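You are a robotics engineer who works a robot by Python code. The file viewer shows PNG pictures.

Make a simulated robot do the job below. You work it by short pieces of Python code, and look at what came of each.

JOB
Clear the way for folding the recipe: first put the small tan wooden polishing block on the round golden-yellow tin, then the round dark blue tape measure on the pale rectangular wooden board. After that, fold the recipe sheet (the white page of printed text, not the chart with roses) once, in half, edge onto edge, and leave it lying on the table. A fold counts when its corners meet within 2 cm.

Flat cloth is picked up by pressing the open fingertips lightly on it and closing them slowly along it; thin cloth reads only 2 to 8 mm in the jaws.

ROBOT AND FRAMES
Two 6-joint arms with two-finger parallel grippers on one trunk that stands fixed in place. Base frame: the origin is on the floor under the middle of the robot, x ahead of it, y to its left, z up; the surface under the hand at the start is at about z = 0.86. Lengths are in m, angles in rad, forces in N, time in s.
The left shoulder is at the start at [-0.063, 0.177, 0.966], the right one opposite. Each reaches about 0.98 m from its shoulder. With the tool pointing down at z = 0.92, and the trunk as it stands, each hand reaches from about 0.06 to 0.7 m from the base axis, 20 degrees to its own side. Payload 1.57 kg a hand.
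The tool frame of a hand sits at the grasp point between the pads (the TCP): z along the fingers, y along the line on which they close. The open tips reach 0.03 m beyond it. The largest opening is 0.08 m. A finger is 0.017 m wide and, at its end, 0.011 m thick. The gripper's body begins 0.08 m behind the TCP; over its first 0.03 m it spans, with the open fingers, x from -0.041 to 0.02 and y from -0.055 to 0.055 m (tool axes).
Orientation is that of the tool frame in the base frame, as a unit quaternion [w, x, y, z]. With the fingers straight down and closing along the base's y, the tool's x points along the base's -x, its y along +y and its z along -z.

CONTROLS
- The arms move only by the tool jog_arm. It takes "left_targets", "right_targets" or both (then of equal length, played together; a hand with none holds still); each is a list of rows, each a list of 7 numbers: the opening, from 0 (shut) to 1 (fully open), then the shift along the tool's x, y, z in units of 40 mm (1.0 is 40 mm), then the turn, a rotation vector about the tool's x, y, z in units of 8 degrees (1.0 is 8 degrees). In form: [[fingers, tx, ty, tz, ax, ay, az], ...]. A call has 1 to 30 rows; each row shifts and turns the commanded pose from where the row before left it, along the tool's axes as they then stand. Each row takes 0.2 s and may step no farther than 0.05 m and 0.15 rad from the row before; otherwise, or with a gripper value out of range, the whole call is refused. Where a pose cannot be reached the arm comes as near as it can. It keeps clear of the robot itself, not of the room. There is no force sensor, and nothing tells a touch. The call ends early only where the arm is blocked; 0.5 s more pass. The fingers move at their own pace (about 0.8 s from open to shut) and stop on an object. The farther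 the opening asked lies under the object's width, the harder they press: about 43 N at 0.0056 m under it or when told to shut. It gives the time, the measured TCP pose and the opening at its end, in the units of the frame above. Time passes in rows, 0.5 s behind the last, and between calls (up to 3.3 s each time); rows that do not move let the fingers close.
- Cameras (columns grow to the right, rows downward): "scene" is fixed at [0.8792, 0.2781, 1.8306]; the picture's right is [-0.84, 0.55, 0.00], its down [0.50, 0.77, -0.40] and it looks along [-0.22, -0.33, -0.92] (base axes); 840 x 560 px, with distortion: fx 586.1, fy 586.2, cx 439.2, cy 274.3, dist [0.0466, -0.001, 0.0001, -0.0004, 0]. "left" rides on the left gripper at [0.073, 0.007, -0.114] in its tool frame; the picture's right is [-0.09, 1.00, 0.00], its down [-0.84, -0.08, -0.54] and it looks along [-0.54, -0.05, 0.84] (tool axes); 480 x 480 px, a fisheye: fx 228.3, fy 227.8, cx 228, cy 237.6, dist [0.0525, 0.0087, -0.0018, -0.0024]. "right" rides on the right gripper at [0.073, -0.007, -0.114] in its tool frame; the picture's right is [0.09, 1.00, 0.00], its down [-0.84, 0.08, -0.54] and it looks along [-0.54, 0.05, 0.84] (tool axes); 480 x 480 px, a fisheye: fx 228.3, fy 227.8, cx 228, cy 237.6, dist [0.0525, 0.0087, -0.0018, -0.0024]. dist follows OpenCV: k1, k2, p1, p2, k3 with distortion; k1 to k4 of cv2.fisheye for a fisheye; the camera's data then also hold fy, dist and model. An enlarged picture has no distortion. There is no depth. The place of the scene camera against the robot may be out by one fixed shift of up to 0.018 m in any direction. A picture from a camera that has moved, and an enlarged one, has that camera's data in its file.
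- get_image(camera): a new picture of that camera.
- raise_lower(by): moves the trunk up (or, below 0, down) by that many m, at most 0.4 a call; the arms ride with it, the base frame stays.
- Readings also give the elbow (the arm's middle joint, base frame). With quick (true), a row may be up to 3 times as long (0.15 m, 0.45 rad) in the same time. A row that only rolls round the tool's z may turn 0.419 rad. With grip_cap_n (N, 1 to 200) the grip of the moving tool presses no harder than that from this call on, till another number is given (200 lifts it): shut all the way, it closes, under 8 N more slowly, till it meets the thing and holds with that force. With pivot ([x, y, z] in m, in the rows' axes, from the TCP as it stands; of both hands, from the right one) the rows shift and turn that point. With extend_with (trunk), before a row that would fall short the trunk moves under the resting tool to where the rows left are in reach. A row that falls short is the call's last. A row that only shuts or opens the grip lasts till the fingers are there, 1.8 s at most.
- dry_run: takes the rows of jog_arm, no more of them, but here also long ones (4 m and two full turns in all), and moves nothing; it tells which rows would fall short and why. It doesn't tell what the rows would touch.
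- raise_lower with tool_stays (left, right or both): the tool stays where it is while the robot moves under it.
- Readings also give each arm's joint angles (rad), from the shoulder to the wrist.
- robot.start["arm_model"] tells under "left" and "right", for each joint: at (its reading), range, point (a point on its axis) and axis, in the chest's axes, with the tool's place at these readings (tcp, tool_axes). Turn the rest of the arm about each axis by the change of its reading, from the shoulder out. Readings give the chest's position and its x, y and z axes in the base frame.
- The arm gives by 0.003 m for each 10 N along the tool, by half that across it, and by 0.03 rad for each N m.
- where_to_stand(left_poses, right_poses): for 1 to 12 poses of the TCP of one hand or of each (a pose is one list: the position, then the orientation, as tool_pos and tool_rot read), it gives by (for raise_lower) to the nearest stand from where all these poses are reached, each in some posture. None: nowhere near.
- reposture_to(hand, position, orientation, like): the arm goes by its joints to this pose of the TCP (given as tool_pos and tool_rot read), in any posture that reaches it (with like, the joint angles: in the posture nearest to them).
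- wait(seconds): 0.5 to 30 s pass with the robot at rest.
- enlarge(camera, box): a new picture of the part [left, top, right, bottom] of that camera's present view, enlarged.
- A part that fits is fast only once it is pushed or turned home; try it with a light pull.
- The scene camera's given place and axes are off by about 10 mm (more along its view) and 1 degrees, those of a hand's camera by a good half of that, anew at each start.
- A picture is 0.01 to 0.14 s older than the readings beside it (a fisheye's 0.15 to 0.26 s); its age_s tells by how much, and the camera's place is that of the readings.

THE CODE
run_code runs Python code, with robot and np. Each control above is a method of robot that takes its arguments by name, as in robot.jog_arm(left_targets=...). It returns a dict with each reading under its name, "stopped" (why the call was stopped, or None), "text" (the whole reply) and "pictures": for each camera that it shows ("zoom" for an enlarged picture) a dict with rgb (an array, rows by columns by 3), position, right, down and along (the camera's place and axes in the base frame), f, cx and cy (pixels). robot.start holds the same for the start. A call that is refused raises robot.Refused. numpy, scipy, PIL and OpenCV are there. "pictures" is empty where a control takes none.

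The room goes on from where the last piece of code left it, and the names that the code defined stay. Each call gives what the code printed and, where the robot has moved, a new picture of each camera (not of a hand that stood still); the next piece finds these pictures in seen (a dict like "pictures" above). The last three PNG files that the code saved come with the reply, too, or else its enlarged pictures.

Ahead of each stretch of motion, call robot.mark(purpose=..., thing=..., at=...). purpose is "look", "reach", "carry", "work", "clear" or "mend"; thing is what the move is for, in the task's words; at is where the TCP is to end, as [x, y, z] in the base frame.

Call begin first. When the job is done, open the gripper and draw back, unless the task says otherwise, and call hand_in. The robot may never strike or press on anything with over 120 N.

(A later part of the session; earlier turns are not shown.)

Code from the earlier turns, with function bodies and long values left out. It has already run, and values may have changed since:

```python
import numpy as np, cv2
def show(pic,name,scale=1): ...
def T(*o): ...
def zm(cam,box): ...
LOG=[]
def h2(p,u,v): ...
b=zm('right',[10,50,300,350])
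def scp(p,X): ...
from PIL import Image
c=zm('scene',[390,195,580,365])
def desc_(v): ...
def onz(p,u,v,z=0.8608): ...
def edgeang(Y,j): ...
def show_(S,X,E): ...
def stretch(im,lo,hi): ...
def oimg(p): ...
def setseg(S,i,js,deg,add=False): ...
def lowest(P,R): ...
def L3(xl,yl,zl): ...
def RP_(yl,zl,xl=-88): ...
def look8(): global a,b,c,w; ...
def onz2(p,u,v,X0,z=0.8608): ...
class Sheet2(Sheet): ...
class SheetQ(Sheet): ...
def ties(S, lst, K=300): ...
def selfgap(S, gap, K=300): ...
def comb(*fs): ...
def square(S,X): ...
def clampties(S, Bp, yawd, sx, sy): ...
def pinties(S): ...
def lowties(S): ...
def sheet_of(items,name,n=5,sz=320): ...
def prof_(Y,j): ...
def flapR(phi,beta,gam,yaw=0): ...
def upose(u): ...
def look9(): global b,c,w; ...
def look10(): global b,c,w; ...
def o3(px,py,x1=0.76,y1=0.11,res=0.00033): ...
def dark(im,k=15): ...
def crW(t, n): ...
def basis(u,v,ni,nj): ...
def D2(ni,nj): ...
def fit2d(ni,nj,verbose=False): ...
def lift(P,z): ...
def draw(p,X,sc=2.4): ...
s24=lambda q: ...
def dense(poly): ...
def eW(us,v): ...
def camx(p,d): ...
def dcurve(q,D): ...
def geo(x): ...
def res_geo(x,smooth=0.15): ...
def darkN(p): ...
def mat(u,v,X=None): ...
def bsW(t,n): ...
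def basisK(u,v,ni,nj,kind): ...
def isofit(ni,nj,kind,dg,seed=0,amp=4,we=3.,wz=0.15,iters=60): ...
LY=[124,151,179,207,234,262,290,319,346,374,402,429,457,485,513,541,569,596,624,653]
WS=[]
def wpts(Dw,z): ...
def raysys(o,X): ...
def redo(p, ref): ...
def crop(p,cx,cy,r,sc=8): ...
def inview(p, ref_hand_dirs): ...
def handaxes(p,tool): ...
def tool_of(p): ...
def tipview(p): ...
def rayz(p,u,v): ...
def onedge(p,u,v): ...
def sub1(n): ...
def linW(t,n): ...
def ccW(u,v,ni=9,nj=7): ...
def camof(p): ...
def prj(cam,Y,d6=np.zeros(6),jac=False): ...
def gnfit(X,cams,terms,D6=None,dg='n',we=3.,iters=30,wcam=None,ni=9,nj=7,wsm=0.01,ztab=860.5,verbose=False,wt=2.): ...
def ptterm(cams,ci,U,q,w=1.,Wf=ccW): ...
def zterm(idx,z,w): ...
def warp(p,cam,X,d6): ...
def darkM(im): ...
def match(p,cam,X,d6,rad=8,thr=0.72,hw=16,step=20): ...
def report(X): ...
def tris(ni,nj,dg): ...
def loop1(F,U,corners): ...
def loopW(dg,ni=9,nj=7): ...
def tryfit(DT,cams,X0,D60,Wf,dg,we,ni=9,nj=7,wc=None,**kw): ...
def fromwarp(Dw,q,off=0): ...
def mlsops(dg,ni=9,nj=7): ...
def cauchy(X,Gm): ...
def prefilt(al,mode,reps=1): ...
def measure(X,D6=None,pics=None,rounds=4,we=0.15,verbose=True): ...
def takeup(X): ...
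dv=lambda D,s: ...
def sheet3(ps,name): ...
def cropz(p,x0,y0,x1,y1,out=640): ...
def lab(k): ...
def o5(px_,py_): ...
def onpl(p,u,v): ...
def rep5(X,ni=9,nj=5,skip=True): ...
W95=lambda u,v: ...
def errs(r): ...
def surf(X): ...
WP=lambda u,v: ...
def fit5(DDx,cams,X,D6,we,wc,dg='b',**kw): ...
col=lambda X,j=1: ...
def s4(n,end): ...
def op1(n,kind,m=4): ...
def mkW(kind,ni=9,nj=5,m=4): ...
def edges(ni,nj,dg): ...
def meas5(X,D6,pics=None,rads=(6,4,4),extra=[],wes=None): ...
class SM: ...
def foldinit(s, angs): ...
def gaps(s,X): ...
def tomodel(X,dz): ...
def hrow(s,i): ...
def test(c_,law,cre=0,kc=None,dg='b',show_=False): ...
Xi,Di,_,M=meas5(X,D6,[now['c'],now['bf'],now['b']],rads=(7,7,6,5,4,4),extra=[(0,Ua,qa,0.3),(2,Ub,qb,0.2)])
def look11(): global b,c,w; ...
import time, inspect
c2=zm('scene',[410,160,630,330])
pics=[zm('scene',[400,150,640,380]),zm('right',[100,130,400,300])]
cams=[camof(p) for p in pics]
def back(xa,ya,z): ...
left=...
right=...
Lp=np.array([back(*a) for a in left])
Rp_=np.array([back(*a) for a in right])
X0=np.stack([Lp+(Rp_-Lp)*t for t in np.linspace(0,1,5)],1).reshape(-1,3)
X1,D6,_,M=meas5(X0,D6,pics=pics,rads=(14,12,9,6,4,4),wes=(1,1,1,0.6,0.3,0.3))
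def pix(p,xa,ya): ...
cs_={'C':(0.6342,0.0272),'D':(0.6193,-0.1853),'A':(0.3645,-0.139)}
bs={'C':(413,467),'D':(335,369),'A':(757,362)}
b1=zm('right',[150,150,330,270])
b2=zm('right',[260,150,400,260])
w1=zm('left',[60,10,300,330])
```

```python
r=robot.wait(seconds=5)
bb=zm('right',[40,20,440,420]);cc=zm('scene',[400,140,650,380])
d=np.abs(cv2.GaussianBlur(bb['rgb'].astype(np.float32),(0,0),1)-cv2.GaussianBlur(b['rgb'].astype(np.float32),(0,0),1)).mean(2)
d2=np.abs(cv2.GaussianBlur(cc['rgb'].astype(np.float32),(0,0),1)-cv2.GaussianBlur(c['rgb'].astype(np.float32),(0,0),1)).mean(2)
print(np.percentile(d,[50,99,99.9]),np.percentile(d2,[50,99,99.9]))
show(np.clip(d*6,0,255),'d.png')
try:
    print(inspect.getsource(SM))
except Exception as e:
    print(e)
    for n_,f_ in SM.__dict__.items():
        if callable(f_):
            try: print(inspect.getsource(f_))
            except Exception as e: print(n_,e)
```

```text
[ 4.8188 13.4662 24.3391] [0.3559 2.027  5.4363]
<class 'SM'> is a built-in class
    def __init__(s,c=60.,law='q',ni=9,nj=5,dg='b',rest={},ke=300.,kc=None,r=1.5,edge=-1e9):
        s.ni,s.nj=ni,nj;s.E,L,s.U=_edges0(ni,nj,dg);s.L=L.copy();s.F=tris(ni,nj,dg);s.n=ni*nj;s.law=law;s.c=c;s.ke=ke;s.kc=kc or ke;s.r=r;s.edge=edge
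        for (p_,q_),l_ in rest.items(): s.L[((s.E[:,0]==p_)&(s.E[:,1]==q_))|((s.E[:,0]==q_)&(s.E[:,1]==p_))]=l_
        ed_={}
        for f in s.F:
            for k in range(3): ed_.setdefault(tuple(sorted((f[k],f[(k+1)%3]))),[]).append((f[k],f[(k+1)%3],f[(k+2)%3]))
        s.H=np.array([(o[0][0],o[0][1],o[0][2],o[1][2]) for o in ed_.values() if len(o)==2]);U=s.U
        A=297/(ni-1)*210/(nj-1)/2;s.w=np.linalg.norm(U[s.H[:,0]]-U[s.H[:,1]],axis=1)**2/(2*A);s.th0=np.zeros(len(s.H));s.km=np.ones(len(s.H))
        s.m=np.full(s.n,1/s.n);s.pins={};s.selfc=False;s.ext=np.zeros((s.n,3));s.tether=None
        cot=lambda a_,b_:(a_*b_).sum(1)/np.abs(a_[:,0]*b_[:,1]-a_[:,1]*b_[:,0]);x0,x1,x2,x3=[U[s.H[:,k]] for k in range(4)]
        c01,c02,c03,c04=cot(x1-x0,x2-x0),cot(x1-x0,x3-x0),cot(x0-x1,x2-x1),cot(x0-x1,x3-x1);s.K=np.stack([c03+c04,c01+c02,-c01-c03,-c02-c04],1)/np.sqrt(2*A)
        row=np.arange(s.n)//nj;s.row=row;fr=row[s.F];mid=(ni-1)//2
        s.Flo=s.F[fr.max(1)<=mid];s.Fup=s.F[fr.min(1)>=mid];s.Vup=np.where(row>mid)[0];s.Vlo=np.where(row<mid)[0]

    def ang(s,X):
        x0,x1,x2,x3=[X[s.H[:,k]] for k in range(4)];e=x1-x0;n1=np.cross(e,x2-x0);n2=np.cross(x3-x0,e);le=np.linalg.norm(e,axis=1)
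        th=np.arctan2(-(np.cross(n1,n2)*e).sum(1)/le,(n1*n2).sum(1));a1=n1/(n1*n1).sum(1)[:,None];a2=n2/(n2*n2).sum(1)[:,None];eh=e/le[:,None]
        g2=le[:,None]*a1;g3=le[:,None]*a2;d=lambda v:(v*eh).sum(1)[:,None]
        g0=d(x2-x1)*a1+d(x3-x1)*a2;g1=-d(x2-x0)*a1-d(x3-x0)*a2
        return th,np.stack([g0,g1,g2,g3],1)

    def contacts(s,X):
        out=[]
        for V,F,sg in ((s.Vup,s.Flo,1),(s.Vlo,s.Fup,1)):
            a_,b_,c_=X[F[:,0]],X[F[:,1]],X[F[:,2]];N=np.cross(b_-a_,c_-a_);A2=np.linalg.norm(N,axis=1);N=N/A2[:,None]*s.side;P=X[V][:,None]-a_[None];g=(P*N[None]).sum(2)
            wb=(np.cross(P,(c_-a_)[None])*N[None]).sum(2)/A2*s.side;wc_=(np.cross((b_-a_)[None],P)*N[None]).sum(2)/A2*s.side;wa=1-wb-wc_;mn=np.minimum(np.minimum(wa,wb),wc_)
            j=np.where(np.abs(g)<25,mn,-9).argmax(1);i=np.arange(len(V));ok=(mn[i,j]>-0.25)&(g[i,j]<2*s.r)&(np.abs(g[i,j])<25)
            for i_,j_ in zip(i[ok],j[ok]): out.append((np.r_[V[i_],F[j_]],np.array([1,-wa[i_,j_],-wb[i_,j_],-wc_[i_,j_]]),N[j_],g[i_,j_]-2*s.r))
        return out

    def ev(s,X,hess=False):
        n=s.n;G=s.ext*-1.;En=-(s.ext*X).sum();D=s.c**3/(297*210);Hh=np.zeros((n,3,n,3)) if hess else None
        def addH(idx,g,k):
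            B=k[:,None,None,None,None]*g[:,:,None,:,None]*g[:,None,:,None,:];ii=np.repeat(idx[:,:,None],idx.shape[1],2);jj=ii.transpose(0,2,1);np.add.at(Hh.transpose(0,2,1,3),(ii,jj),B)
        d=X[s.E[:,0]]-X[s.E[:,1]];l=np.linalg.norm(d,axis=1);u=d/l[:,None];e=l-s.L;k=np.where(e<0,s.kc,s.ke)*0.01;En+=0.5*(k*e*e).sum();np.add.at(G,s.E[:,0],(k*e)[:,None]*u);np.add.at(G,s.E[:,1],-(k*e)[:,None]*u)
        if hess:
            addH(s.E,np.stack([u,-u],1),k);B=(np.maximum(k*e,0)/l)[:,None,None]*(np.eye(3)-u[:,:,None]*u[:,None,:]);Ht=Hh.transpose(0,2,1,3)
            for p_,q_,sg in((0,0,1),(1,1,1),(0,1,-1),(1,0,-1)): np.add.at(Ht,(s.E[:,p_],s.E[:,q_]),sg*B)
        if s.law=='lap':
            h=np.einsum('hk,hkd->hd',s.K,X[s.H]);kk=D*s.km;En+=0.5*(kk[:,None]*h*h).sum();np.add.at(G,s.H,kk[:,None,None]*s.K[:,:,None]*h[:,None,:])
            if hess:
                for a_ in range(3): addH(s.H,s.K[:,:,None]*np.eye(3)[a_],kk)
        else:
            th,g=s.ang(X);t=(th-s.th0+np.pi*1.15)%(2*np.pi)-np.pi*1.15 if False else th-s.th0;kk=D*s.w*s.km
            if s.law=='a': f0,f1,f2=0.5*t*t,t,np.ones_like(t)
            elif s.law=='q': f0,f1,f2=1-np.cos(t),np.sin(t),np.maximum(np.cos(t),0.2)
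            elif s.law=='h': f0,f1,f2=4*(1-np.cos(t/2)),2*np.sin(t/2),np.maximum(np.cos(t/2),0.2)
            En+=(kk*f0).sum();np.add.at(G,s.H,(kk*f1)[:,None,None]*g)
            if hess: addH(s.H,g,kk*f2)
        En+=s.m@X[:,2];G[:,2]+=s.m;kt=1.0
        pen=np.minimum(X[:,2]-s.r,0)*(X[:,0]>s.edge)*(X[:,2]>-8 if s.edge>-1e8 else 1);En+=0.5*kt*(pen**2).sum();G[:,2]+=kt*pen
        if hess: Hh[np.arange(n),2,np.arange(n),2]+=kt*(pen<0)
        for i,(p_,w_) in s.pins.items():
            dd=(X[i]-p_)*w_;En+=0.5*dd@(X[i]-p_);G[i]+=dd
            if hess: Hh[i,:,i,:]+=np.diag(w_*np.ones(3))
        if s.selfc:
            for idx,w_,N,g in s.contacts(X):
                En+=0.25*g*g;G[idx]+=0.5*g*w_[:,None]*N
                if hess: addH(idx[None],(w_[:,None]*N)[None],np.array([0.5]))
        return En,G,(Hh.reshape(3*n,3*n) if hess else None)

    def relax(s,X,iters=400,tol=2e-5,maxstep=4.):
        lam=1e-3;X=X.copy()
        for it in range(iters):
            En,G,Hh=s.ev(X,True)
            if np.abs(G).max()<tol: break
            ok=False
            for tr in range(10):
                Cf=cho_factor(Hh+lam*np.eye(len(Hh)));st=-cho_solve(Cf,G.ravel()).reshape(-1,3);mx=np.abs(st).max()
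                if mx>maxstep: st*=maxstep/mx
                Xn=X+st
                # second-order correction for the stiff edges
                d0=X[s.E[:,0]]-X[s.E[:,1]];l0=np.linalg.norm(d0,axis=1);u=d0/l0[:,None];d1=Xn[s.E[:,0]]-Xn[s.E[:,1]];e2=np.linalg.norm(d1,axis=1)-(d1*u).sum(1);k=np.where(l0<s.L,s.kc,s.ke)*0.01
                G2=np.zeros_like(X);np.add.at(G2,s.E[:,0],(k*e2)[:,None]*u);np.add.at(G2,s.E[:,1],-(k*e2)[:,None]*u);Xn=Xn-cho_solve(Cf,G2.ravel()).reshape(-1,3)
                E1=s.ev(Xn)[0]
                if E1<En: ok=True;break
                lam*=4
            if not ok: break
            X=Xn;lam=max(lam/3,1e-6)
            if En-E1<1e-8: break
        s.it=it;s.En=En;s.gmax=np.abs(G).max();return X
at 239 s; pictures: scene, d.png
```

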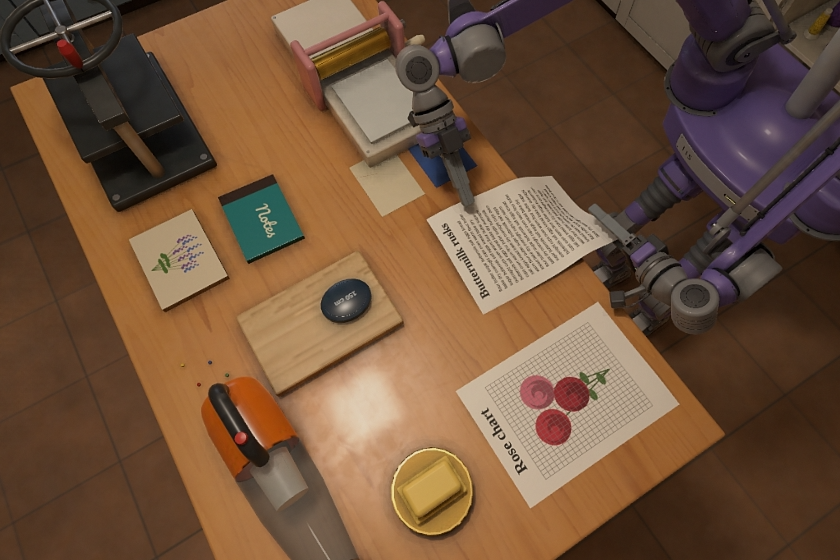

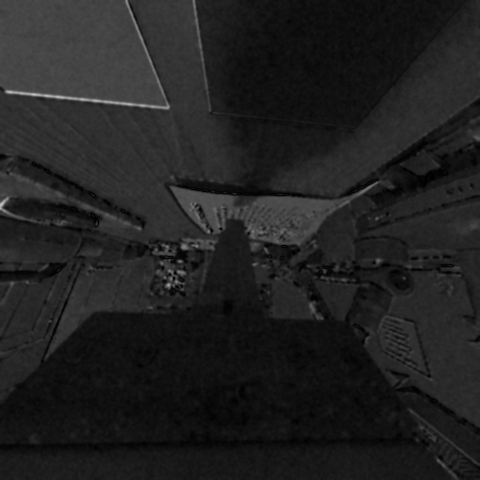

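```python
p0=robot.start['pictures']['scene'];show(p0['rgb'][130:380,380:680],'p0.png',4)
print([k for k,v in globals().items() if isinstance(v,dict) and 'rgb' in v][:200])
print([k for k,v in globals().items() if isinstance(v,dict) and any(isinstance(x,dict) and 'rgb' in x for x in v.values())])
print(len(LOG))
for i,r_ in enumerate(LOG): print(i,round(r_.get('time',-1),1) if 'time' in r_ else [k for k in r_.keys()][:3],end='; ')
```

```text
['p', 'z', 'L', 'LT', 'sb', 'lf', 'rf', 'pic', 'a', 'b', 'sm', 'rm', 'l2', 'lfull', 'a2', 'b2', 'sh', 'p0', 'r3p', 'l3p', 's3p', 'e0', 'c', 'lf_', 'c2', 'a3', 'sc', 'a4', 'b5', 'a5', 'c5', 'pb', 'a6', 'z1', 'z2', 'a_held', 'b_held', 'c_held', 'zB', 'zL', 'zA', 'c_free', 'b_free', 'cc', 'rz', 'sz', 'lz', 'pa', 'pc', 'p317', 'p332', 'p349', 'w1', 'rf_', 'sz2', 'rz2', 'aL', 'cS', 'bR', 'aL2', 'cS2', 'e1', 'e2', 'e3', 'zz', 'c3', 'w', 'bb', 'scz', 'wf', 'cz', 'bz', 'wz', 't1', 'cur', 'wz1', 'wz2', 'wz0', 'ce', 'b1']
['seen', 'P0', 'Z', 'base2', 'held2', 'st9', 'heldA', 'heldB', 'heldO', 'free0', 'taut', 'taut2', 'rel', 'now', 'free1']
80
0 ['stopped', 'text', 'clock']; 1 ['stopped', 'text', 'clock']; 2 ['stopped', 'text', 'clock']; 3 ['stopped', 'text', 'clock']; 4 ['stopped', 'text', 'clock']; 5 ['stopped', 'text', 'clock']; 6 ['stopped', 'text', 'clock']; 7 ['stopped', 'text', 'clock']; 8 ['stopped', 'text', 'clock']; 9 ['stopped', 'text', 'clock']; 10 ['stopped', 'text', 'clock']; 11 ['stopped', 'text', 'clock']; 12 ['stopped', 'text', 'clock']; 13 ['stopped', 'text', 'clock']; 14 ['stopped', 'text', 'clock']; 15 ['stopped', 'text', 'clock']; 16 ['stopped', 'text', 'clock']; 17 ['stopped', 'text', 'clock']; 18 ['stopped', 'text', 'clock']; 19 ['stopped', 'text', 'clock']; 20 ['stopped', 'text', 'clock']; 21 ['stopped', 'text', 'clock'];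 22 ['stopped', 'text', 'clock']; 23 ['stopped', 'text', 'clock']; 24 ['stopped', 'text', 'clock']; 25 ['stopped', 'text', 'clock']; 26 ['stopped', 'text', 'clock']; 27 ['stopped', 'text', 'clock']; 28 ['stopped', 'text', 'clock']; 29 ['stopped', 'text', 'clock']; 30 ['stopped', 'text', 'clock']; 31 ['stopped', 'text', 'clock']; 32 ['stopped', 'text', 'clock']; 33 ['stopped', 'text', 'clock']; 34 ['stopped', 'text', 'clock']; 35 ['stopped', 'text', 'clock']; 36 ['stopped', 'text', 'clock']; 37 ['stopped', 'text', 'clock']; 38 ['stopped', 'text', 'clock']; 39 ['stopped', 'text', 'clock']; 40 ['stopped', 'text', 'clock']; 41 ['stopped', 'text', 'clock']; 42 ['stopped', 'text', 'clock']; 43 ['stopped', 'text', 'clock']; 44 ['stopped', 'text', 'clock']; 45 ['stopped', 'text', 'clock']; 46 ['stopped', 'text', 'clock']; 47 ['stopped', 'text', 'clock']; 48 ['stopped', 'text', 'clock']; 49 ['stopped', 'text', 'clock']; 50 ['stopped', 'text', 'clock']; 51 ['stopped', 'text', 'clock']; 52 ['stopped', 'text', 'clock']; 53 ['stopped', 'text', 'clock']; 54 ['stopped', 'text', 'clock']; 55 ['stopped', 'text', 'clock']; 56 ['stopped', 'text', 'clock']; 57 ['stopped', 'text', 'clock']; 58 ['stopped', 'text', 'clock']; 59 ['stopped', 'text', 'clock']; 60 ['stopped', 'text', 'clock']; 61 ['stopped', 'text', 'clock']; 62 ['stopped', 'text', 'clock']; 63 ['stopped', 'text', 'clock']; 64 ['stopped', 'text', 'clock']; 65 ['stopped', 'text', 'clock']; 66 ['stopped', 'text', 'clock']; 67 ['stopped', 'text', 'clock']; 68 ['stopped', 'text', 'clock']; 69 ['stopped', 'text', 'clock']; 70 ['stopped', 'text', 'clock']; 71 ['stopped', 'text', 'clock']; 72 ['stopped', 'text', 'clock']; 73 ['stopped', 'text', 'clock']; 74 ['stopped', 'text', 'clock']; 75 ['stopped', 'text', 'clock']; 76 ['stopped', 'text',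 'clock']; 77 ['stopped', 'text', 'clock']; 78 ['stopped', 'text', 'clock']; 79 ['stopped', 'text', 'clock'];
at 239 s; pictures: p0.png
```

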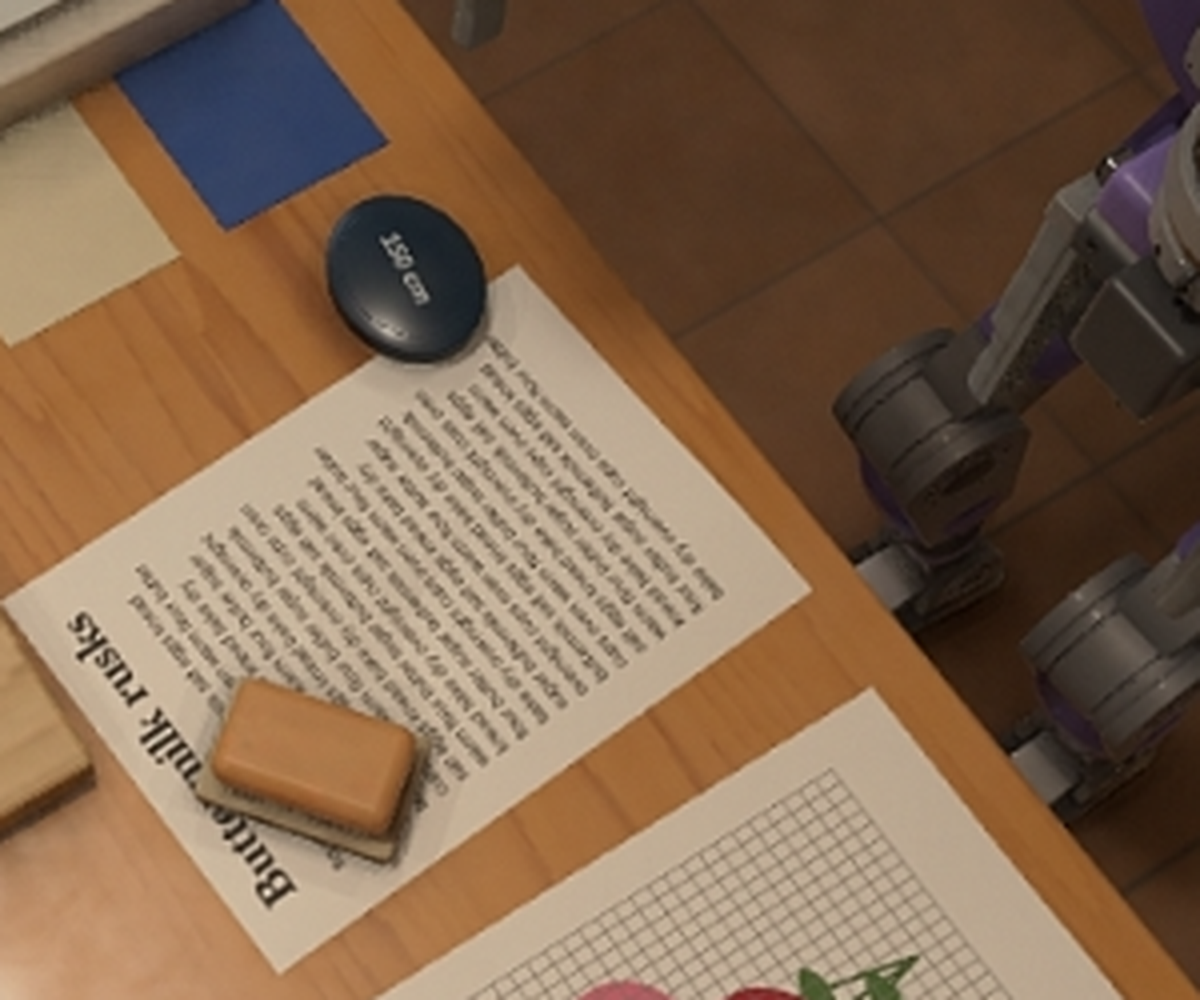

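```python
from scipy.optimize import minimize
def chain(Lg,th0,init=None):
    a_=37.125;k=Lg**3/a_   # energy unit: weight per mm
    def pts(q):
        ang=q[1]+np.concatenate([[0],np.cumsum(q[2:])]);x=np.concatenate([[0],np.cumsum(-a_*np.cos(ang))]);z=q[0]*10+np.concatenate([[0],np.cumsum(a_*np.sin(ang))]);return x,z
    m=np.full(9,297/9)
    def En(q):
        x,z=pts(q);E=0.5*k*((q[2:]-th0)**2).sum()+m@z+2000*(np.minimum(z,0)**2).sum()
        zl=np.interp(-x[5:],-x[:5],z[:5]);E+=2000*(np.minimum(z[5:]-zl-2,0)**2).sum();return E/1e4
    q=np.array([0,0,0,0,0.2,2.6,0.3,0,0.]) if init is None else init
    r=minimize(En,q,method='BFGS');x,z=pts(r.x);return x,z,np.degrees(r.x[2:])
for Lg in (45,55,70):
    for ty in (20,40,60,80,100):
        for s3 in (0,40):
            th0=np.zeros(7);th0[3]=np.radians(180-ty);th0[2]=np.radians(min(s3,ty))
            x,z,an=chain(Lg,th0);print(Lg,ty,s3,'off %.1f dz %.1f top %.0f'%(x[-1]-x[0],z[-1]-z[0],z.max()),an.round(0))
```

```text
45 20 0 off -0.1 dz 2.0 top 2 [  0.  -0.   0. 177.   3.   0.  -0.]
45 20 40 off -0.1 dz 2.0 top 2 [  0.  -0.   0. 177.   3.   0.  -0.]
45 40 0 off -0.1 dz 2.0 top 2 [  0.  -0.   0. 177.   4.  -0.  -0.]
45 40 40 off 0.6 dz 2.0 top 8 [  0.  -0.  12. 172.  -0.  -4.  -0.]
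45 60 0 off -0.3 dz 2.0 top 4 [  0.  -0.   0. 173.  11.  -4.  -0.]
45 60 40 off 1.3 dz 2.0 top 12 [  0.  -0.  19. 167.   4. -10.  -0.]
45 80 0 off -0.9 dz 2.0 top 7 [  0.  -0.   0. 169.  18.  -6.  -1.]
45 80 40 off 3.2 dz 2.0 top 18 [  0.  -0.  29. 157.   8. -12.  -4.]
45 100 0 off -2.3 dz 2.0 top 11 [  0.  -0.   0. 163.  26.  -4.  -5.]
45 100 40 off 8.7 dz 2.0 top 27 [ -0.  -0.  48. 143.  10. -12.  -8.]
55 20 0 off -0.1 dz 2.0 top 2 [  0.  -0.   0. 177.   3.   0.  -0.]
55 20 40 off 0.1 dz 2.0 top 3 [  0.  -0.   4. 176.  -0.  -1.  -0.]
55 40 0 off -0.2 dz 2.0 top 4 [  0.  -0.   0. 174.   8.  -3.  -0.]
55 40 40 off 3.0 dz 2.0 top 17 [  0.  -0.  28. 163.  -0.  -9.  -2.]
55 60 0 off -0.9 dz 2.0 top 7 [  0.  -0.   0. 169.  16.  -1.  -3.]
55 60 40 off 5.5 dz 2.0 top 23 [ -0.  -0.  38. 153.   4.  -9.  -6.]
55 80 0 off -1.7 dz 2.0 top 13 [ -0.  -0.   6. 160.  22.  -1.  -8.]
55 80 40 off 9.5 dz 2.0 top 28 [ -0.  -0.  49. 141.   8.  -8. -11.]
55 100 0 off -3.1 dz 2.0 top 21 [ -0.  -0.  12. 148.  29.   4.  -6.]
55 100 40 off 16.3 dz 2.0 top 33 [ -0.   0.  64. 126.  11.  -7. -11.]
70 20 0 off -0.1 dz 2.0 top 2 [  0.  -0.   0. 176.   4.  -1.  -0.]
70 20 40 off 0.7 dz 2.0 top 8 [  0.  -0.  13. 172.   0.  -4.  -1.]
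70 40 0 off -0.4 dz 2.0 top 7 [ -0.  -0.   3. 170.  11.  -0.  -4.]
70 40 40 off 5.5 dz 2.0 top 22 [ -0.  -0.  37. 155.   1.  -7.  -6.]
70 60 0 off -1.2 dz 2.0 top 14 [ -0.  -0.   9. 158.  17.   4.  -2.]
70 60 40 off 8.8 dz 2.0 top 26 [ -0.  -0.  45. 143.   6.  -4.  -6.]
70 80 0 off -2.6 dz 2.0 top 22 [ -0.   0.  16. 145.  24.   8.   0.]
70 80 40 off 12.3 dz 2.0 top 30 [ -0.   0.  54. 130.  11.  -0.  -4.]
70 100 0 off -4.7 dz 2.0 top 30 [ -0.   0.  23. 133.  30.  12.   2.]
70 100 40 off 16.0 dz 2.0 top 33 [ -0.   0.  64. 116.  16.   3.  -2.]
at 239 s; pictures: none, as the robot has not moved
```

```python
b3=zm('right',[130,140,250,240]);show(b3,'b3.png',2)
picsF=[pics[0],b1,b2,b3];camsF=[camof(p) for p in picsF]
print([ (p['rgb'].shape,round(p['f'])) for p in picsF])
def ov(p,cam,X,d6,name,sc=2):
    im=Image.fromarray(p['rgb'].astype(np.uint8)).resize((int(p['rgb'].shape[1]*sc),int(p['rgb'].shape[0]*sc)),Image.LANCZOS);from PIL import ImageDraw;dr=ImageDraw.Draw(im)
    uu=np.linspace(0,297,60);vv=np.linspace(0,210,40)
    for U_,V_ in [(uu,0*uu),(uu,0*uu+210),(0*vv,vv),(0*vv+297,vv)]:
        q,_,_,z=prj(cam,WP(U_,V_)@X,d6,True);q=(q[z>5]+0.5)*sc;dr.line([tuple(a) for a in q],fill=(255,0,0))
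    q,_,_,z=prj(cam,X,d6,True)
    for a in (q[z>5]+0.5)*sc: dr.ellipse([a[0]-2,a[1]-2,a[0]+2,a[1]+2],fill=(0,200,255))
    im.save(name)
ov(b3,camsF[3],X1,np.zeros(6),'o3.png');ov(w,camof(w),X1,np.zeros(6),'ow.png')
```

```text
[((564, 840, 3), 1441), ((480, 480, 3), 555), ((480, 480, 3), 597), ((480, 480, 3), 826)]
at 239 s; pictures: b3.png, o3.png, ow.png
```

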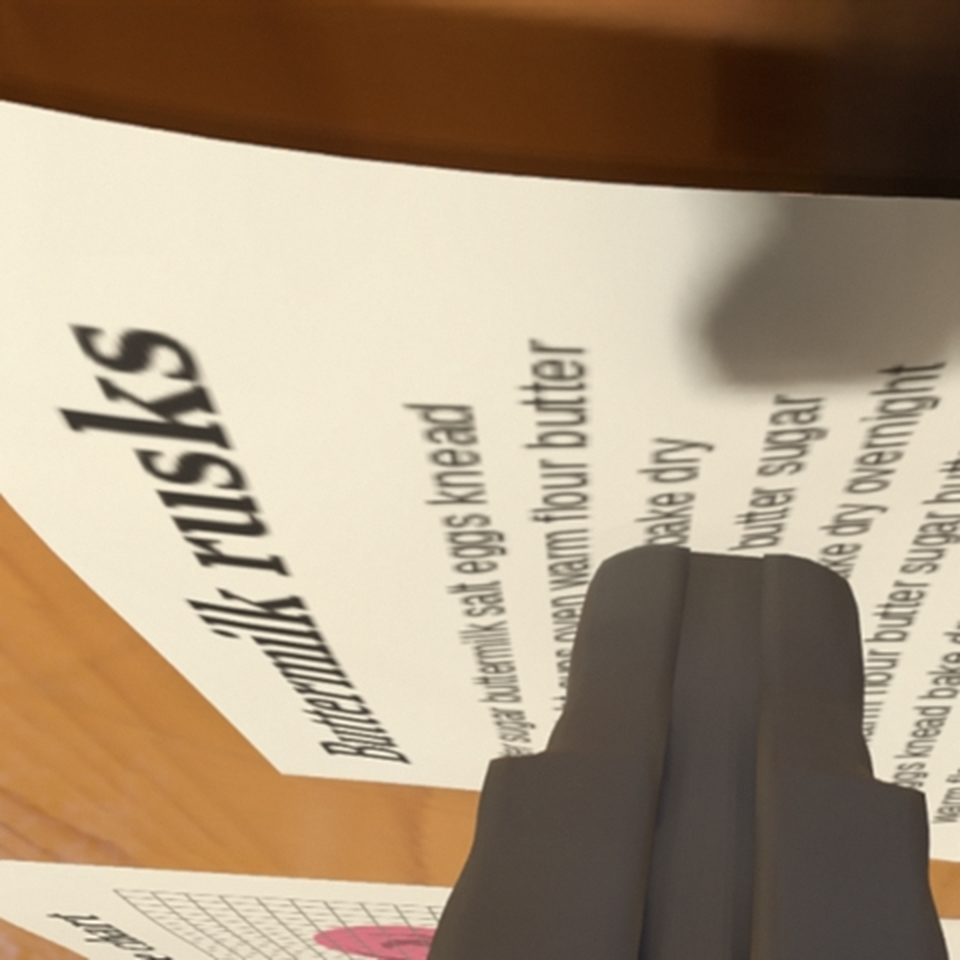

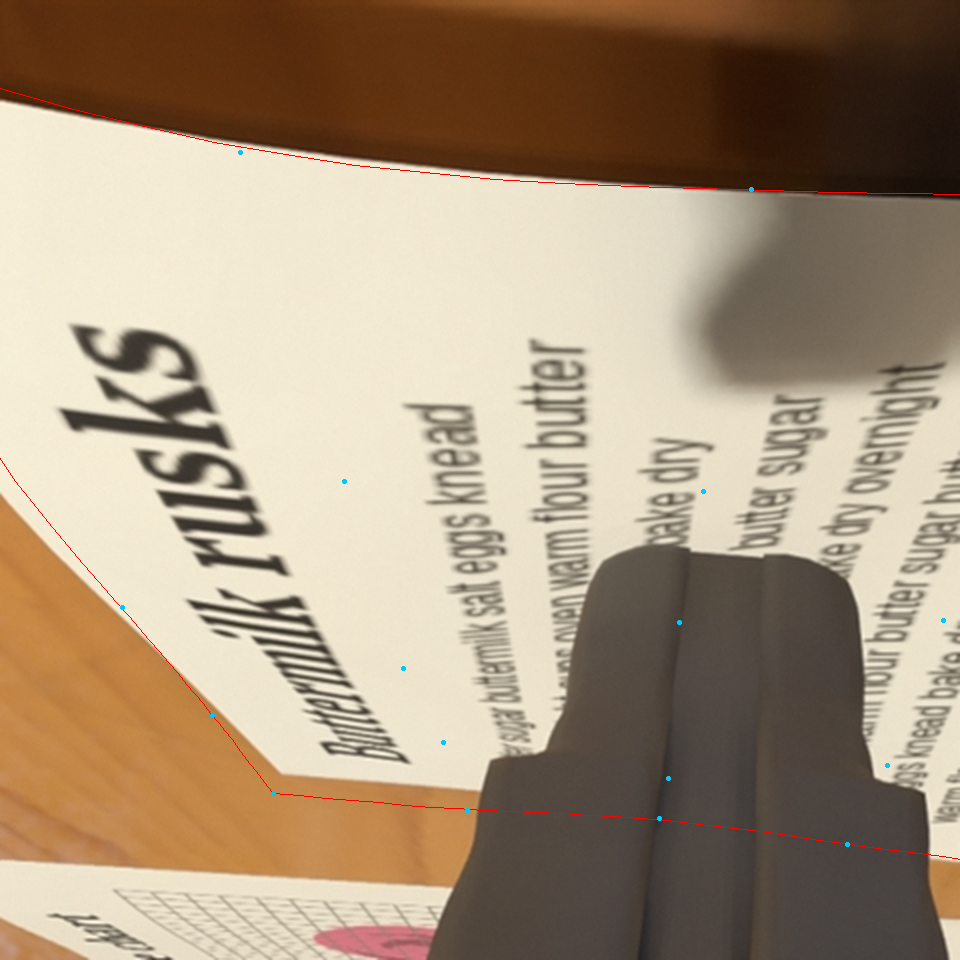

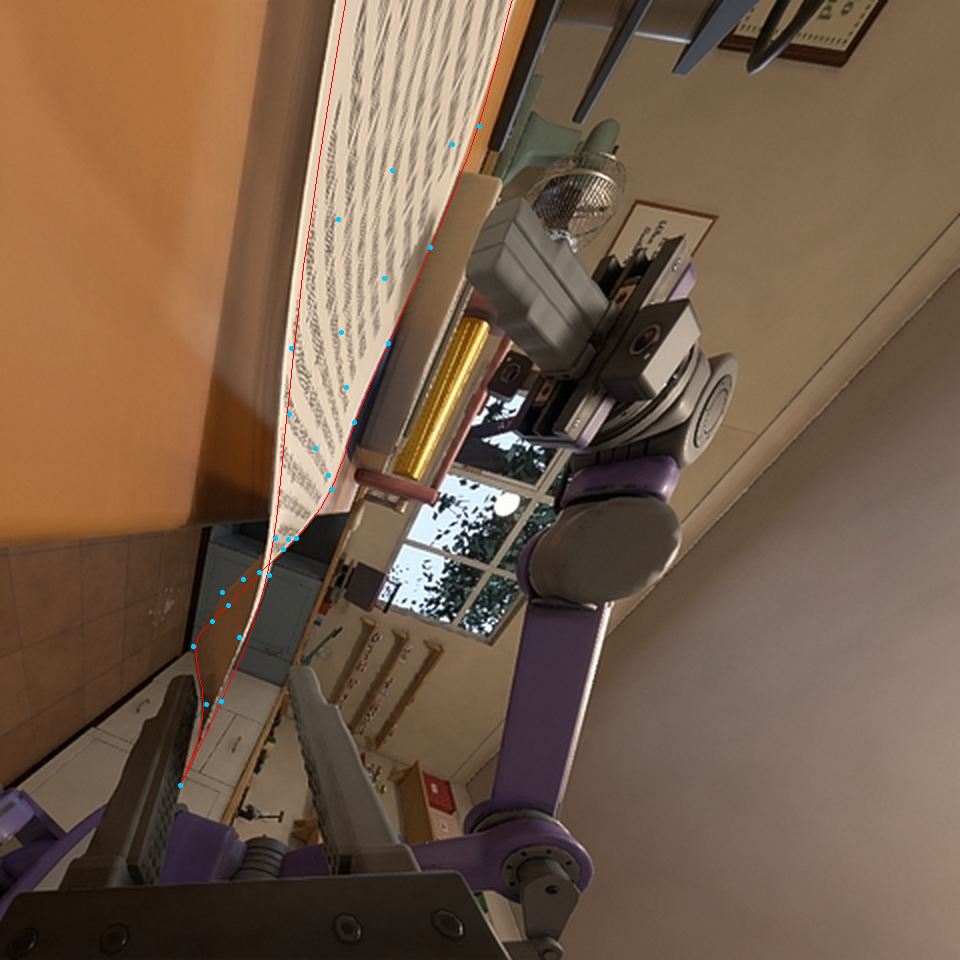

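```python
picsF=[pics[0],b1,b2,b3,b];camsF=[camof(p) for p in picsF]
ex_=[(4,np.array([[0,210.],[297,210.]]),np.array([[335,369],[757,362]])/2-.25,4.),(3,np.array([[0,0.]]),np.array([[281,773]])/2-.25,4.),
     (0,np.array([[0,0.],[0,210.],[297,210.]]),np.array([pix(pics[0],*cs_[k])[1:] for k in 'CDA']),4.)]
X2,D6b,_,M=meas5(X1,np.zeros((5,6)),pics=picsF,rads=(12,9,6,4,4),wes=(1,1,1,0.6,0.5),extra=ex_)
rep5(X2);print(D6b.round(1))
show(np.hstack([M[i][4] for i in range(4)]),'m.png')
```

```text
[426, 234, 218, 68, 61] [ 3.7  3.3  2.5  2.9 14.   0.8  0.3  1.4 21.9  0.   0.   3. ]
   z | lu | lv | diag a | diag b
  0.5   5.9  11.4  16.2  12.3   |  36.6  37.0  36.8  36.9  36.5   |  52.3  52.0  51.7  52.1   |  63.8  63.9  63.0  64.5   |  63.9  63.6  63.7  63.5
  0.8   8.0  15.8  16.9  15.9   |  37.0  36.8  37.2  37.0  36.8   |  52.1  52.1  51.5  52.9   |  63.6  62.8  63.3  64.4   |  64.0  63.9  63.7  64.1
  1.8  12.0   6.3  12.5  15.3   |  37.3  36.9  36.7  36.9  37.0   |  52.0  52.6  51.8  52.4   |  63.1  64.1  63.3  64.4   |  64.0  63.8  63.5  63.8
  5.5   6.6   2.2   3.9  10.9   |  36.3  35.5  36.6  37.3  36.9   |  51.9  52.0  51.7  52.6   |  61.9  62.8  63.7  64.6   |  63.7  63.4  63.7  63.7
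  8.5   2.2   1.7   2.5   7.6   |  35.8  36.7  34.9  36.8  37.1   |  51.7  51.7  52.2  52.2   |  62.4  62.2  63.0  63.5   |  62.9  62.9  62.8  64.0
 12.0   2.8   5.2   8.8   8.1   |  37.0  36.5  37.5  37.8  37.0   |  50.5  51.0  51.3  52.0   |  61.7  61.8  63.5  64.3   |  62.8  61.7  63.0  64.1
 19.8  13.1  -0.2  -2.2  -4.7   |  37.0  37.0  36.8  36.6  36.2   |  50.0  50.4  50.6  52.3   |  61.7  63.8  62.3  63.0   |  63.3  60.7  64.3  64.4
 15.7   6.3 -18.8 -22.8 -23.6   |  36.9  36.9  36.3  36.4  35.8   |  50.8  51.7  52.7  52.2   |  61.8  63.4  62.9  61.2   |  64.8  63.8  64.7  65.0
 12.6  -0.3 -28.3 -35.9 -40.2   |   0.0   0.0   0.0   0.0   0.0   |  52.2  52.4  52.3  51.6   |   0.0   0.0   0.0   0.0   |   0.0   0.0   0.0   0.0
[[ 0.1  0.   0.   0.1  0.1  0. ]
 [-1.4  1.9  1.4 -1.  -0.8 -0.2]
 [-0.7  2.3  2.2 -1.1 -0.6 -0.5]
 [-1.9  0.8  0.1 -0.8 -0.8  0. ]
 [-2.4 -1.2 -2.1 -0.6 -0.7  0.2]]
at 239 s; pictures: none, as the robot has not moved
```

```python
class SE(SM):
    def ev(s,X,hess=False):
        En,G,Hh=SM.ev(s,X,hess);n=s.n
        x0=X[s.E[:,0],0]-s.edge;x1=X[s.E[:,1],0]-s.edge
        for k in np.where(x0*x1<0)[0]:
            i,j=s.E[k];t=x0[k]/(x0[k]-x1[k]);z=(1-t)*X[i,2]+t*X[j,2]-s.r
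            if z<0:
                sl=(X[j,2]-X[i,2])/(x1[k]-x0[k]);g=np.zeros((n,3));g[i]=(1-t)*np.array([-sl,0,1]);g[j]=t*np.array([-sl,0,1]);g=g.ravel()
                En+=0.5*z*z;G+=(z*g).reshape(n,3)
                if hess: Hh+=np.outer(g,g)
        return En,G,Hh
Xm=X2-np.array([0,0,859.5]);np.set_printoptions(linewidth=220,suppress=True,precision=1)
def runfree(c_,kc,law,sets={}):
    s=SE(c=c_,law=law,kc=kc,edge=421.,r=1.0)
    s.pins={40:(Xm[40],np.array([0.003,0.003,1])),41:(Xm[41],np.array([0.003,0.003,1])),0:(Xm[0],np.array([0.003,0.003,0])),17:(Xm[17],np.array([0.003,0.003,0]))}
    for row,a_ in sets.items():
        k=(s.H[:,0]//5==row)&(s.H[:,1]//5==row);s.th0[k]=np.radians(a_)
    X=s.relax(Xm,iters=200);return s,X
t0=time.time()
for law in ('lap','a'):
  for c_ in (45,60,80):
    for kc in (1,10,300):
        s,X=runfree(c_,kc,law);Y=X.reshape(9,5,3)
        print(law,c_,kc,'rms %.1f'%np.sqrt(((X[:,2]-Xm[:,2])**2).mean()),'c0',Y[:,0,2].round(0),'c4',Y[:,4,2].round(0),'w6 %.0f'%np.linalg.norm(np.diff(Y[6],axis=0),axis=1).sum())
print(Xm.reshape(9,5,3)[:,0,2],Xm.reshape(9,5,3)[:,4,2],time.time()-t0)
print(np.degrees(s.ang(foldinit(s,{4:30}))[0]).max(),np.degrees(s.ang(foldinit(s,{4:30}))[0]).min())
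```

```text
lap 45 1 rms 11.9 c0 [ 1.  1.  1.  1.  1.  1.  1.  4. 13.] c4 [  1.   1.   1.   1.   1.   1. -25. -51. -77.] w6 208
lap 45 10 rms 10.2 c0 [ 1.  1.  1.  1.  1.  1.  2.  4. 13.] c4 [  1.   1.   1.   1.   1.   1. -21. -43. -65.] w6 208
lap 45 300 rms 9.5 c0 [ 1.  1.  1.  1.  1.  2.  2.  1. 13.] c4 [  1.   1.   1.   1.   1.   1. -18. -33. -45.] w6 210
lap 60 1 rms 8.9 c0 [ 1.  1.  1.  1.  1.  1.  4.  8. 13.] c4 [  1.   1.   1.   1.   2.   1. -16. -35. -52.] w6 209
lap 60 10 rms 8.7 c0 [ 1.  1.  1.  1.  1.  1.  3.  7. 13.] c4 [  1.   1.   1.   1.   1.   1. -14. -31. -47.] w6 209
lap 60 300 rms 9.7 c0 [ 1.  1.  1.  1.  1.  2.  4.  7. 13.] c4 [  1.   1.   1.   1.   2.   3.  -3. -15. -27.] w6 210
lap 80 1 rms 9.9 c0 [ 1.  1.  1.  1.  1.  3.  6. 10. 13.] c4 [  1.   1.   1.   1.   2.   3.  -2. -11. -21.] w6 210
lap 80 10 rms 10.2 c0 [ 1.  1.  1.  1.  1.  3.  6. 10. 13.] c4 [  1.   1.   1.   1.   2.   3.  -1. -10. -19.] w6 210
lap 80 300 rms 10.8 c0 [ 1.  1.  1.  1.  2.  3.  6.  9. 13.] c4 [  1.   1.   1.   1.   1.   2.  -1.  -8. -15.] w6 210
a 45 1 rms 11.8 c0 [ 1.  1.  1.  1.  1.  1.  1.  4. 13.] c4 [  1.   1.   1.   1.   1.   1. -25. -51. -76.] w6 209
a 45 10 rms 10.2 c0 [ 1.  1.  1.  1.  1.  1.  2.  4. 13.] c4 [  1.   1.   1.   1.   1.   1. -21. -43. -64.] w6 208
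a 45 300 rms 9.4 c0 [ 1.  1.  1.  1.  1.  2.  3.  2. 13.] c4 [  1.   1.   1.   1.   1.   1. -17. -32. -44.] w6 210
a 60 1 rms 8.8 c0 [ 1.  1.  1.  1.  1.  1.  3.  8. 13.] c4 [  1.   1.   1.   1.   2.   1. -16. -34. -51.] w6 210
a 60 10 rms 8.7 c0 [ 1.  1.  1.  1.  1.  1.  3.  7. 13.] c4 [  1.   1.   1.   1.   1.   1. -14. -31. -47.] w6 209
a 60 300 rms 9.7 c0 [ 1.  1.  1.  1.  1.  2.  4.  7. 13.] c4 [  1.   1.   1.   1.   2.   3.  -3. -15. -27.] w6 210
a 80 1 rms 9.8 c0 [ 1.  1.  1.  1.  1.  3.  6. 10. 13.] c4 [  1.   1.   1.   1.   2.   3.  -3. -12. -22.] w6 210
a 80 10 rms 10.2 c0 [ 1.  1.  1.  1.  1.  3.  6. 10. 13.] c4 [  1.   1.   1.   1.   2.   3.  -1. -10. -19.] w6 210
a 80 300 rms 10.8 c0 [ 1.  1.  1.  1.  2.  3.  6.  9. 13.] c4 [  1.   1.   1.   1.   1.   2.  -1.  -8. -15.] w6 210
[ 1.   1.3  2.3  6.   9.  12.5 20.3 16.2 13.1] [ 12.8  16.4  15.8  11.4   8.1   8.6  -4.2 -23.1 -39.7] 1.2918429374694824
29.999999999999996 -3.5116501267707878e-15
at 239 s; pictures: none, as the robot has not moved
```

```python
for c_ in (50,60,75):
  for kc in (1,30):
    for sets in ({4:30},{4:60},{4:90},{4:60,3:40},{4:60,5:40},{4:90,3:40}):
        s,X=runfree(c_,kc,'a',sets);Y=X.reshape(9,5,3)
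        print(c_,kc,sets,'rms %.1f'%np.sqrt(((X[:,2]-Xm[:,2])**2).mean()),'c0',Y[:,0,2].round(0),'c2',Y[:,2,2].round(0),'c4',Y[:,4,2].round(0))
print(Xm.reshape(9,5,3)[:,0,2],Xm.reshape(9,5,3)[:,2,2],Xm.reshape(9,5,3)[:,4,2])
th=np.degrees(s.ang(Xm)[0])
fig=Image.new('RGB',(560,760),'white');from PIL import ImageDraw;dr=ImageDraw.Draw(fig)
for h_,t_ in zip(s.H,th):
    a_,b_=s.U[h_[0]][::-1]*2.4+20,s.U[h_[1]][::-1]*2.4+20
    dr.line([tuple(a_),tuple(b_)],fill=(0,0,255) if t_>0 else (255,0,0),width=int(abs(t_)/4)+1);dr.text(tuple((a_+b_)/2+4),'%d'%t_,fill='black')
fig.save('h.png')
```

```text
50 1 {4: 30} rms 10.4 c0 [ 1.  1.  1.  1.  1.  6.  6.  8. 13.] c2 [  1.   1.   1.   2.   1.   4.  -3. -16. -29.] c4 [  1.   1.   1.   2.   1.   1. -23. -46. -70.]
50 1 {4: 60} rms 10.3 c0 [ 1.  1.  1.  1.  1. 14. 14. 12. 13.] c2 [  1.   1.   1.   4.   1.   7.  -2. -16. -31.] c4 [  1.   1.   3.   7.   1.   1. -24. -48. -72.]
50 1 {4: 90} rms 10.7 c0 [ 1.  1.  1.  2.  1. 22. 23. 17. 13.] c2 [  1.   1.   3.   8.   1.  12.   2. -15. -31.] c4 [  1.   1.   7.  13.   1.   1. -24. -49. -73.]
50 1 {4: 60, 3: 40} rms 10.4 c0 [ 1.  1.  1.  1.  1. 16. 16. 13. 13.] c2 [  1.   1.   3.   1.   1.   9.  -1. -16. -31.] c4 [  1.   1.   5.   2.   1.   1. -24. -49. -72.]
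50 1 {4: 60, 5: 40} rms 9.3 c0 [ 1.  1.  1.  1.  1.  6. 16. 16. 13.] c2 [  1.   1.   2.   6.   1.   1.   2. -11. -28.] c4 [  1.   1.   4.   9.   1.   1. -19. -44. -69.]
50 1 {4: 90, 3: 40} rms 11.3 c0 [ 1.  1.  1.  1.  1. 24. 26. 19. 13.] c2 [  1.   1.   3.   1.   1.  15.   4. -13. -32.] c4 [  1.   3.   8.   5.   1.   1. -25. -51. -76.]
50 30 {4: 30} rms 8.8 c0 [ 1.  1.  1.  1.  1.  6.  6.  6. 13.] c2 [  1.   1.   1.   2.   1.   5.  -5. -15. -20.] c4 [  1.   1.   1.   2.   1.   1. -18. -35. -52.]
50 30 {4: 60} rms 8.4 c0 [ 1.  1.  1.  1.  1. 12. 12. 10. 13.] c2 [  1.   1.   1.   5.   1.   9.  -2. -14. -22.] c4 [  1.   1.   2.   6.   1.   1. -19. -38. -57.]
50 30 {4: 90} rms 9.9 c0 [ 1.  1.  1.  2.  1. 22. 24. 19. 13.] c2 [  1.   1.   3.   8.   1.  16.   9.  -7. -24.] c4 [  1.   1.   6.  11.   1.   1. -21. -45. -69.]
50 30 {4: 60, 3: 40} rms 8.8 c0 [ 1.  1.  1.  1.  1. 15. 16. 14. 13.] c2 [  1.   1.   4.   1.   1.  12.   3. -10. -23.] c4 [  1.   1.   4.   1.   1.   1. -20. -41. -62.]
50 30 {4: 60, 5: 40} rms 8.5 c0 [ 1.  1.  1.  1.  1.  5. 14. 14. 13.] c2 [  1.   1.   2.   7.   1.   1.   6.  -5. -20.] c4 [  1.   1.   4.   8.   1.   1. -15. -38. -61.]
50 30 {4: 90, 3: 40} rms 10.4 c0 [ 1.  1.  1.  1.  1. 24. 27. 20. 13.] c2 [  1.   1.   4.   1.   1.  18.  11.  -6. -25.] c4 [  1.   2.   6.   4.   1.   2. -21. -46. -70.]
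60 1 {4: 30} rms 8.3 c0 [ 1.  1.  1.  1.  1. 10. 12. 12. 13.] c2 [  1.   1.   1.   2.   1.   4.  -1. -12. -24.] c4 [  1.   1.   1.   4.   1.   1. -17. -37. -55.]
60 1 {4: 60} rms 8.6 c0 [ 1.  1.  1.  2.  1. 18. 21. 17. 13.] c2 [  1.   1.   3.   6.   1.   9.   2. -11. -26.] c4 [  1.   2.   6.  10.   1.   1. -19. -41. -61.]
60 1 {4: 90} rms 9.4 c0 [ 1.  1.  1.  3.  1. 24. 28. 22. 13.] c2 [  1.   2.   6.  10.   1.  14.   7.  -8. -26.] c4 [  1.   6.  14.  17.   1.   1. -20. -43. -66.]
60 1 {4: 60, 3: 40} rms 8.5 c0 [ 1.  1.  2.  1.  2. 20. 24. 19. 13.] c2 [  1.   3.   6.   1.   1.  11.   4. -10. -26.] c4 [  1.   5.   9.   3.   1.   1. -20. -42. -63.]
60 1 {4: 60, 5: 40} rms 7.5 c0 [ 1.  1.  1.  3.  1.  8. 19. 19. 13.] c2 [  1.   1.   5.   9.   1.   1.   6.  -2. -16.] c4 [  1.   4.  11.  14.   1.   1.   1. -17. -36.]
60 1 {4: 90, 3: 40} rms 9.5 c0 [ 1.  1.  2.  1.  1. 27. 32. 24. 13.] c2 [  1.   3.   6.   1.   1.  18.  11.  -6. -25.] c4 [  4.  10.  15.   9.   1.   2. -19. -43. -66.]
60 30 {4: 30} rms 7.9 c0 [ 1.  1.  1.  1.  1.  8.  9. 10. 13.] c2 [  1.   1.   1.   2.   1.   4.  -1.  -9. -17.] c4 [  1.   1.   1.   3.   1.   3. -10. -25. -40.]
60 30 {4: 60} rms 7.7 c0 [ 1.  1.  1.  2.  1. 17. 20. 17. 13.] c2 [  1.   1.   3.   6.   1.  12.   7.  -4. -18.] c4 [  1.   1.   5.   8.   1.   4. -11. -30. -50.]
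60 30 {4: 90} rms 8.5 c0 [ 1.  1.  1.  3.  1. 24. 28. 22. 13.] c2 [  1.   2.   6.  10.   1.  17.  13.  -1. -19.] c4 [  1.   5.  12.  15.   1.   5. -10. -32. -54.]
60 30 {4: 60, 3: 40} rms 7.5 c0 [ 1.  1.  2.  1.  1. 19. 23. 19. 13.] c2 [  1.   3.   6.   1.   1.  14.   9.  -3. -19.] c4 [  1.   5.   8.   2.   1.   4. -12. -32. -53.]
60 30 {4: 60, 5: 40} rms 8.1 c0 [ 1.  1.  1.  3.  1.  7. 17. 17. 13.] c2 [  1.   2.   6.  10.   1.   1.   8.   1. -12.] c4 [  1.   4.  10.  14.   1.   1.   1. -15. -34.]
60 30 {4: 90, 3: 40} rms 9.1 c0 [ 1.  1.  2.  1.  1. 27. 32. 25. 13.] c2 [  1.   3.   6.   1.   1.  20.  15.  -0. -20.] c4 [  2.   8.  12.   7.   1.   6. -11. -34. -57.]
75 1 {4: 30} rms 7.5 c0 [ 1.  1.  1.  1.  1. 12. 15. 15. 13.] c2 [  1.   1.   2.   3.   1.   5.   2.  -6. -16.] c4 [  1.   1.   3.   5.   1.   2.  -9. -23. -37.]
75 1 {4: 60} rms 7.2 c0 [ 1.  1.  1.  3.  1. 19. 24. 20. 13.] c2 [  1.   2.   5.   8.   1.  11.   8.  -2. -15.] c4 [  2.   6.  11.  13.   1.   4.  -7. -23. -39.]
75 1 {4: 90} rms 7.9 c0 [ 1.  1.  3.  6.  1. 23. 29. 24. 13.] c2 [  1.   6.  12.  13.   1.  15.  13.   1. -14.] c4 [  8.  16.  23.  20.   1.   6.  -3. -20. -38.]
75 1 {4: 60, 3: 40} rms 6.5 c0 [ 1.  1.  3.  1.  3. 23. 28. 23. 13.] c2 [  3.   7.   8.   1.   1.  14.  11.  -1. -15.] c4 [ 14.  18.  18.   7.   1.   5.  -7. -24. -41.]
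75 1 {4: 60, 5: 40} rms 8.4 c0 [ 1.  1.  3.  6.  1.  8. 21. 21. 13.] c2 [  1.   5.  11.  12.   1.   1.   8.   2. -10.] c4 [  6.  13.  19.  18.   2.   1.   1. -11. -26.]
75 1 {4: 90, 3: 40} rms 9.0 c0 [ 1.  2.  4.  1.  1. 25. 33. 26. 13.] c2 [ 12.  15.  16.   6.   1.  18.  15.   2. -14.] c4 [ 31.  34.  32.  16.   1.   7.  -4. -22. -41.]
75 30 {4: 30} rms 8.5 c0 [ 1.  1.  1.  1.  1. 11. 14. 14. 13.] c2 [  1.   1.   2.   3.   1.   6.   3.  -3. -12.] c4 [  1.   1.   3.   5.   1.   3.  -4. -15. -27.]
75 30 {4: 60} rms 7.8 c0 [ 1.  1.  1.  3.  1. 18. 23. 20. 13.] c2 [  1.   2.   6.   8.   1.  12.  10.   0. -13.] c4 [  1.   5.  10.  12.   1.   5.  -5. -20. -36.]
75 30 {4: 90} rms 8.5 c0 [ 1.  1.  4.  6.  1. 24. 30. 24. 13.] c2 [  1.   6.  13.  14.   1.  17.  15.   3. -13.] c4 [  7.  15.  22.  20.   1.   6.  -4. -22. -41.]
75 30 {4: 60, 3: 40} rms 7.0 c0 [ 1.  1.  3.  1.  2. 22. 27. 22. 13.] c2 [  3.   7.   9.   1.   1.  15.  13.   1. -13.] c4 [ 12.  16.  17.   6.   1.   5.  -5. -22. -40.]
75 30 {4: 60, 5: 40} rms 8.6 c0 [ 1.  1.  3.  6.  1.  8. 20. 20. 13.] c2 [ 1.  5. 11. 13.  1.  1.  9.  3. -9.] c4 [  5.  13.  19.  19.   2.   1.   1. -11. -26.]
75 30 {4: 90, 3: 40} rms 9.5 c0 [ 1.  2.  4.  1.  1. 28. 34. 27. 13.] c2 [ 13.  17.  17.   6.   1.  20.  18.   4. -14.] c4 [ 30.  33.  30.  15.   1.   7.  -5. -24. -44.]
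[ 1.   1.3  2.3  6.   9.  12.5 20.3 16.2 13.1] [ 11.9  16.3   6.8   2.7   2.2   5.7   0.3 -18.3 -27.8] [ 12.8  16.4  15.8  11.4   8.1   8.6  -4.2 -23.1 -39.7]
at 239 s; pictures: h.png
```

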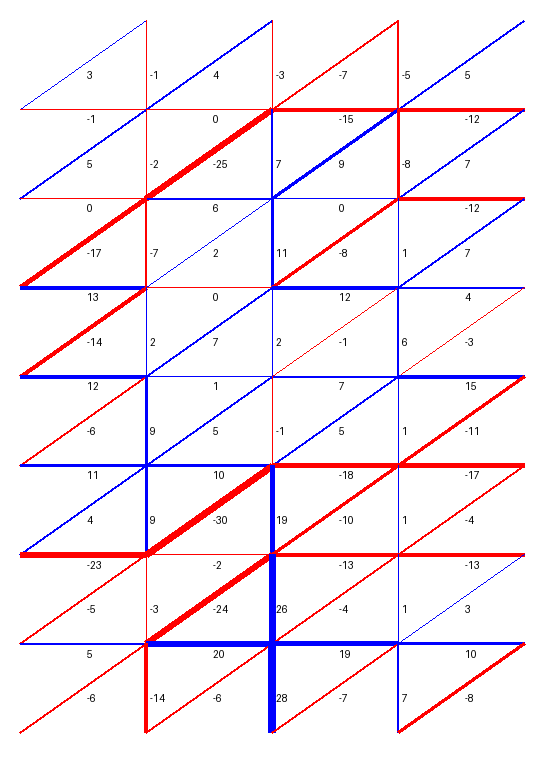

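```python
from scipy.optimize import least_squares
s0=SE(c=70,law='a',kc=3,edge=421.,r=1.0)
Hr=np.where(s0.H[:,0]//5==s0.H[:,1]//5,s0.H[:,0]//5,-1);Hc=(s0.H[:,0]%5+s0.H[:,1]%5)/2
def mk(p,kc,nrow=7):
    s=SE(c=p[0],law='a',kc=kc,edge=421.,r=1.0)
    s.pins={40:(Xm[40],np.array([0.003,0.003,1])),41:(Xm[41],np.array([0.003,0.003,1])),0:(Xm[0],np.array([0.003,0.003,0])),17:(Xm[17],np.array([0.003,0.003,0]))}
    for r_ in range(1,8):
        k=Hr==r_;s.th0[k]=np.radians(p[r_]+(p[7+r_]*(2-Hc[k])/1.5 if len(p)>8 else 0))
    return s
def fitsets(p,kc,iters=8):
    X=Xm.copy();pr=np.r_[0,np.full(7,1/25.),np.full(len(p)-8,1/10.)]
    def res(p,X): 
        X=mk(p,kc).relax(X,iters=150);return np.r_[(X[:,2]-Xm[:,2])/2,pr*p],X
    r,X=res(p,X);lam=0.01
    for it in range(iters):
        J=np.stack([(res(p+3*np.eye(len(p))[i],X)[0]-r)/3 for i in range(len(p))],1)
        for tr in range(5):
            pn=p-np.linalg.solve(J.T@J+lam*np.eye(len(p)),J.T@r);rn,Xn=res(pn,X)
            if rn@rn<r@r: p,r,X=pn,rn,Xn;lam/=3;break
            lam*=5
    return p,X
t0=time.time()
for kc in (0.3,3,30):
    p,X=fitsets(np.array([72,0,5,35,45,10,0,0.]),kc,5);print(kc,p.round(0),'rms %.1f'%np.sqrt(((X[:,2]-Xm[:,2])**2).mean()))
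    p,X=fitsets(np.r_[p,np.zeros(7)],kc,5);print(kc,p.round(0),'rms %.1f'%np.sqrt(((X[:,2]-Xm[:,2])**2).mean()),time.time()-t0)
    print(np.hstack([X[:,2].reshape(9,5),Xm[:,2].reshape(9,5)]).round(0))
```

```text
0.3 [ 73.  -3.   4.  54.  29.  17. -12.  14.] rms 4.5
Traceback (most recent call last):
  File "code264", line 25, in <module>
    p,X=fitsets(np.r_[p,np.zeros(7)],kc,5);print(kc,p.round(0),'rms %.1f'%np.sqrt(((X[:,2]-Xm[:,2])**2).mean()),time.time()-t0)
        ~~~~~~~^^^^^^^^^^^^^^^^^^^^^^^^^^^
  File "code264", line 16, in fitsets
    J=np.stack([(res(p+3*np.eye(len(p))[i],X)[0]-r)/3 for i in range(len(p))],1)
                 ~~~^^^^^^^^^^^^^^^^^^^^^^^^^
  File "code264", line 13, in res
    X=mk(p,kc).relax(X,iters=150);return np.r_[(X[:,2]-Xm[:,2])/2,pr*p],X
  File "code244", line 66, in relax
    Cf=cho_factor(Hh+lam*np.eye(len(Hh)));st=-cho_solve(Cf,G.ravel()).reshape(-1,3);mx=np.abs(st).max()
numpy.linalg.LinAlgError: 133-th leading minor of the array is not positive definite
at 239 s; pictures: none, as the robot has not moved
```

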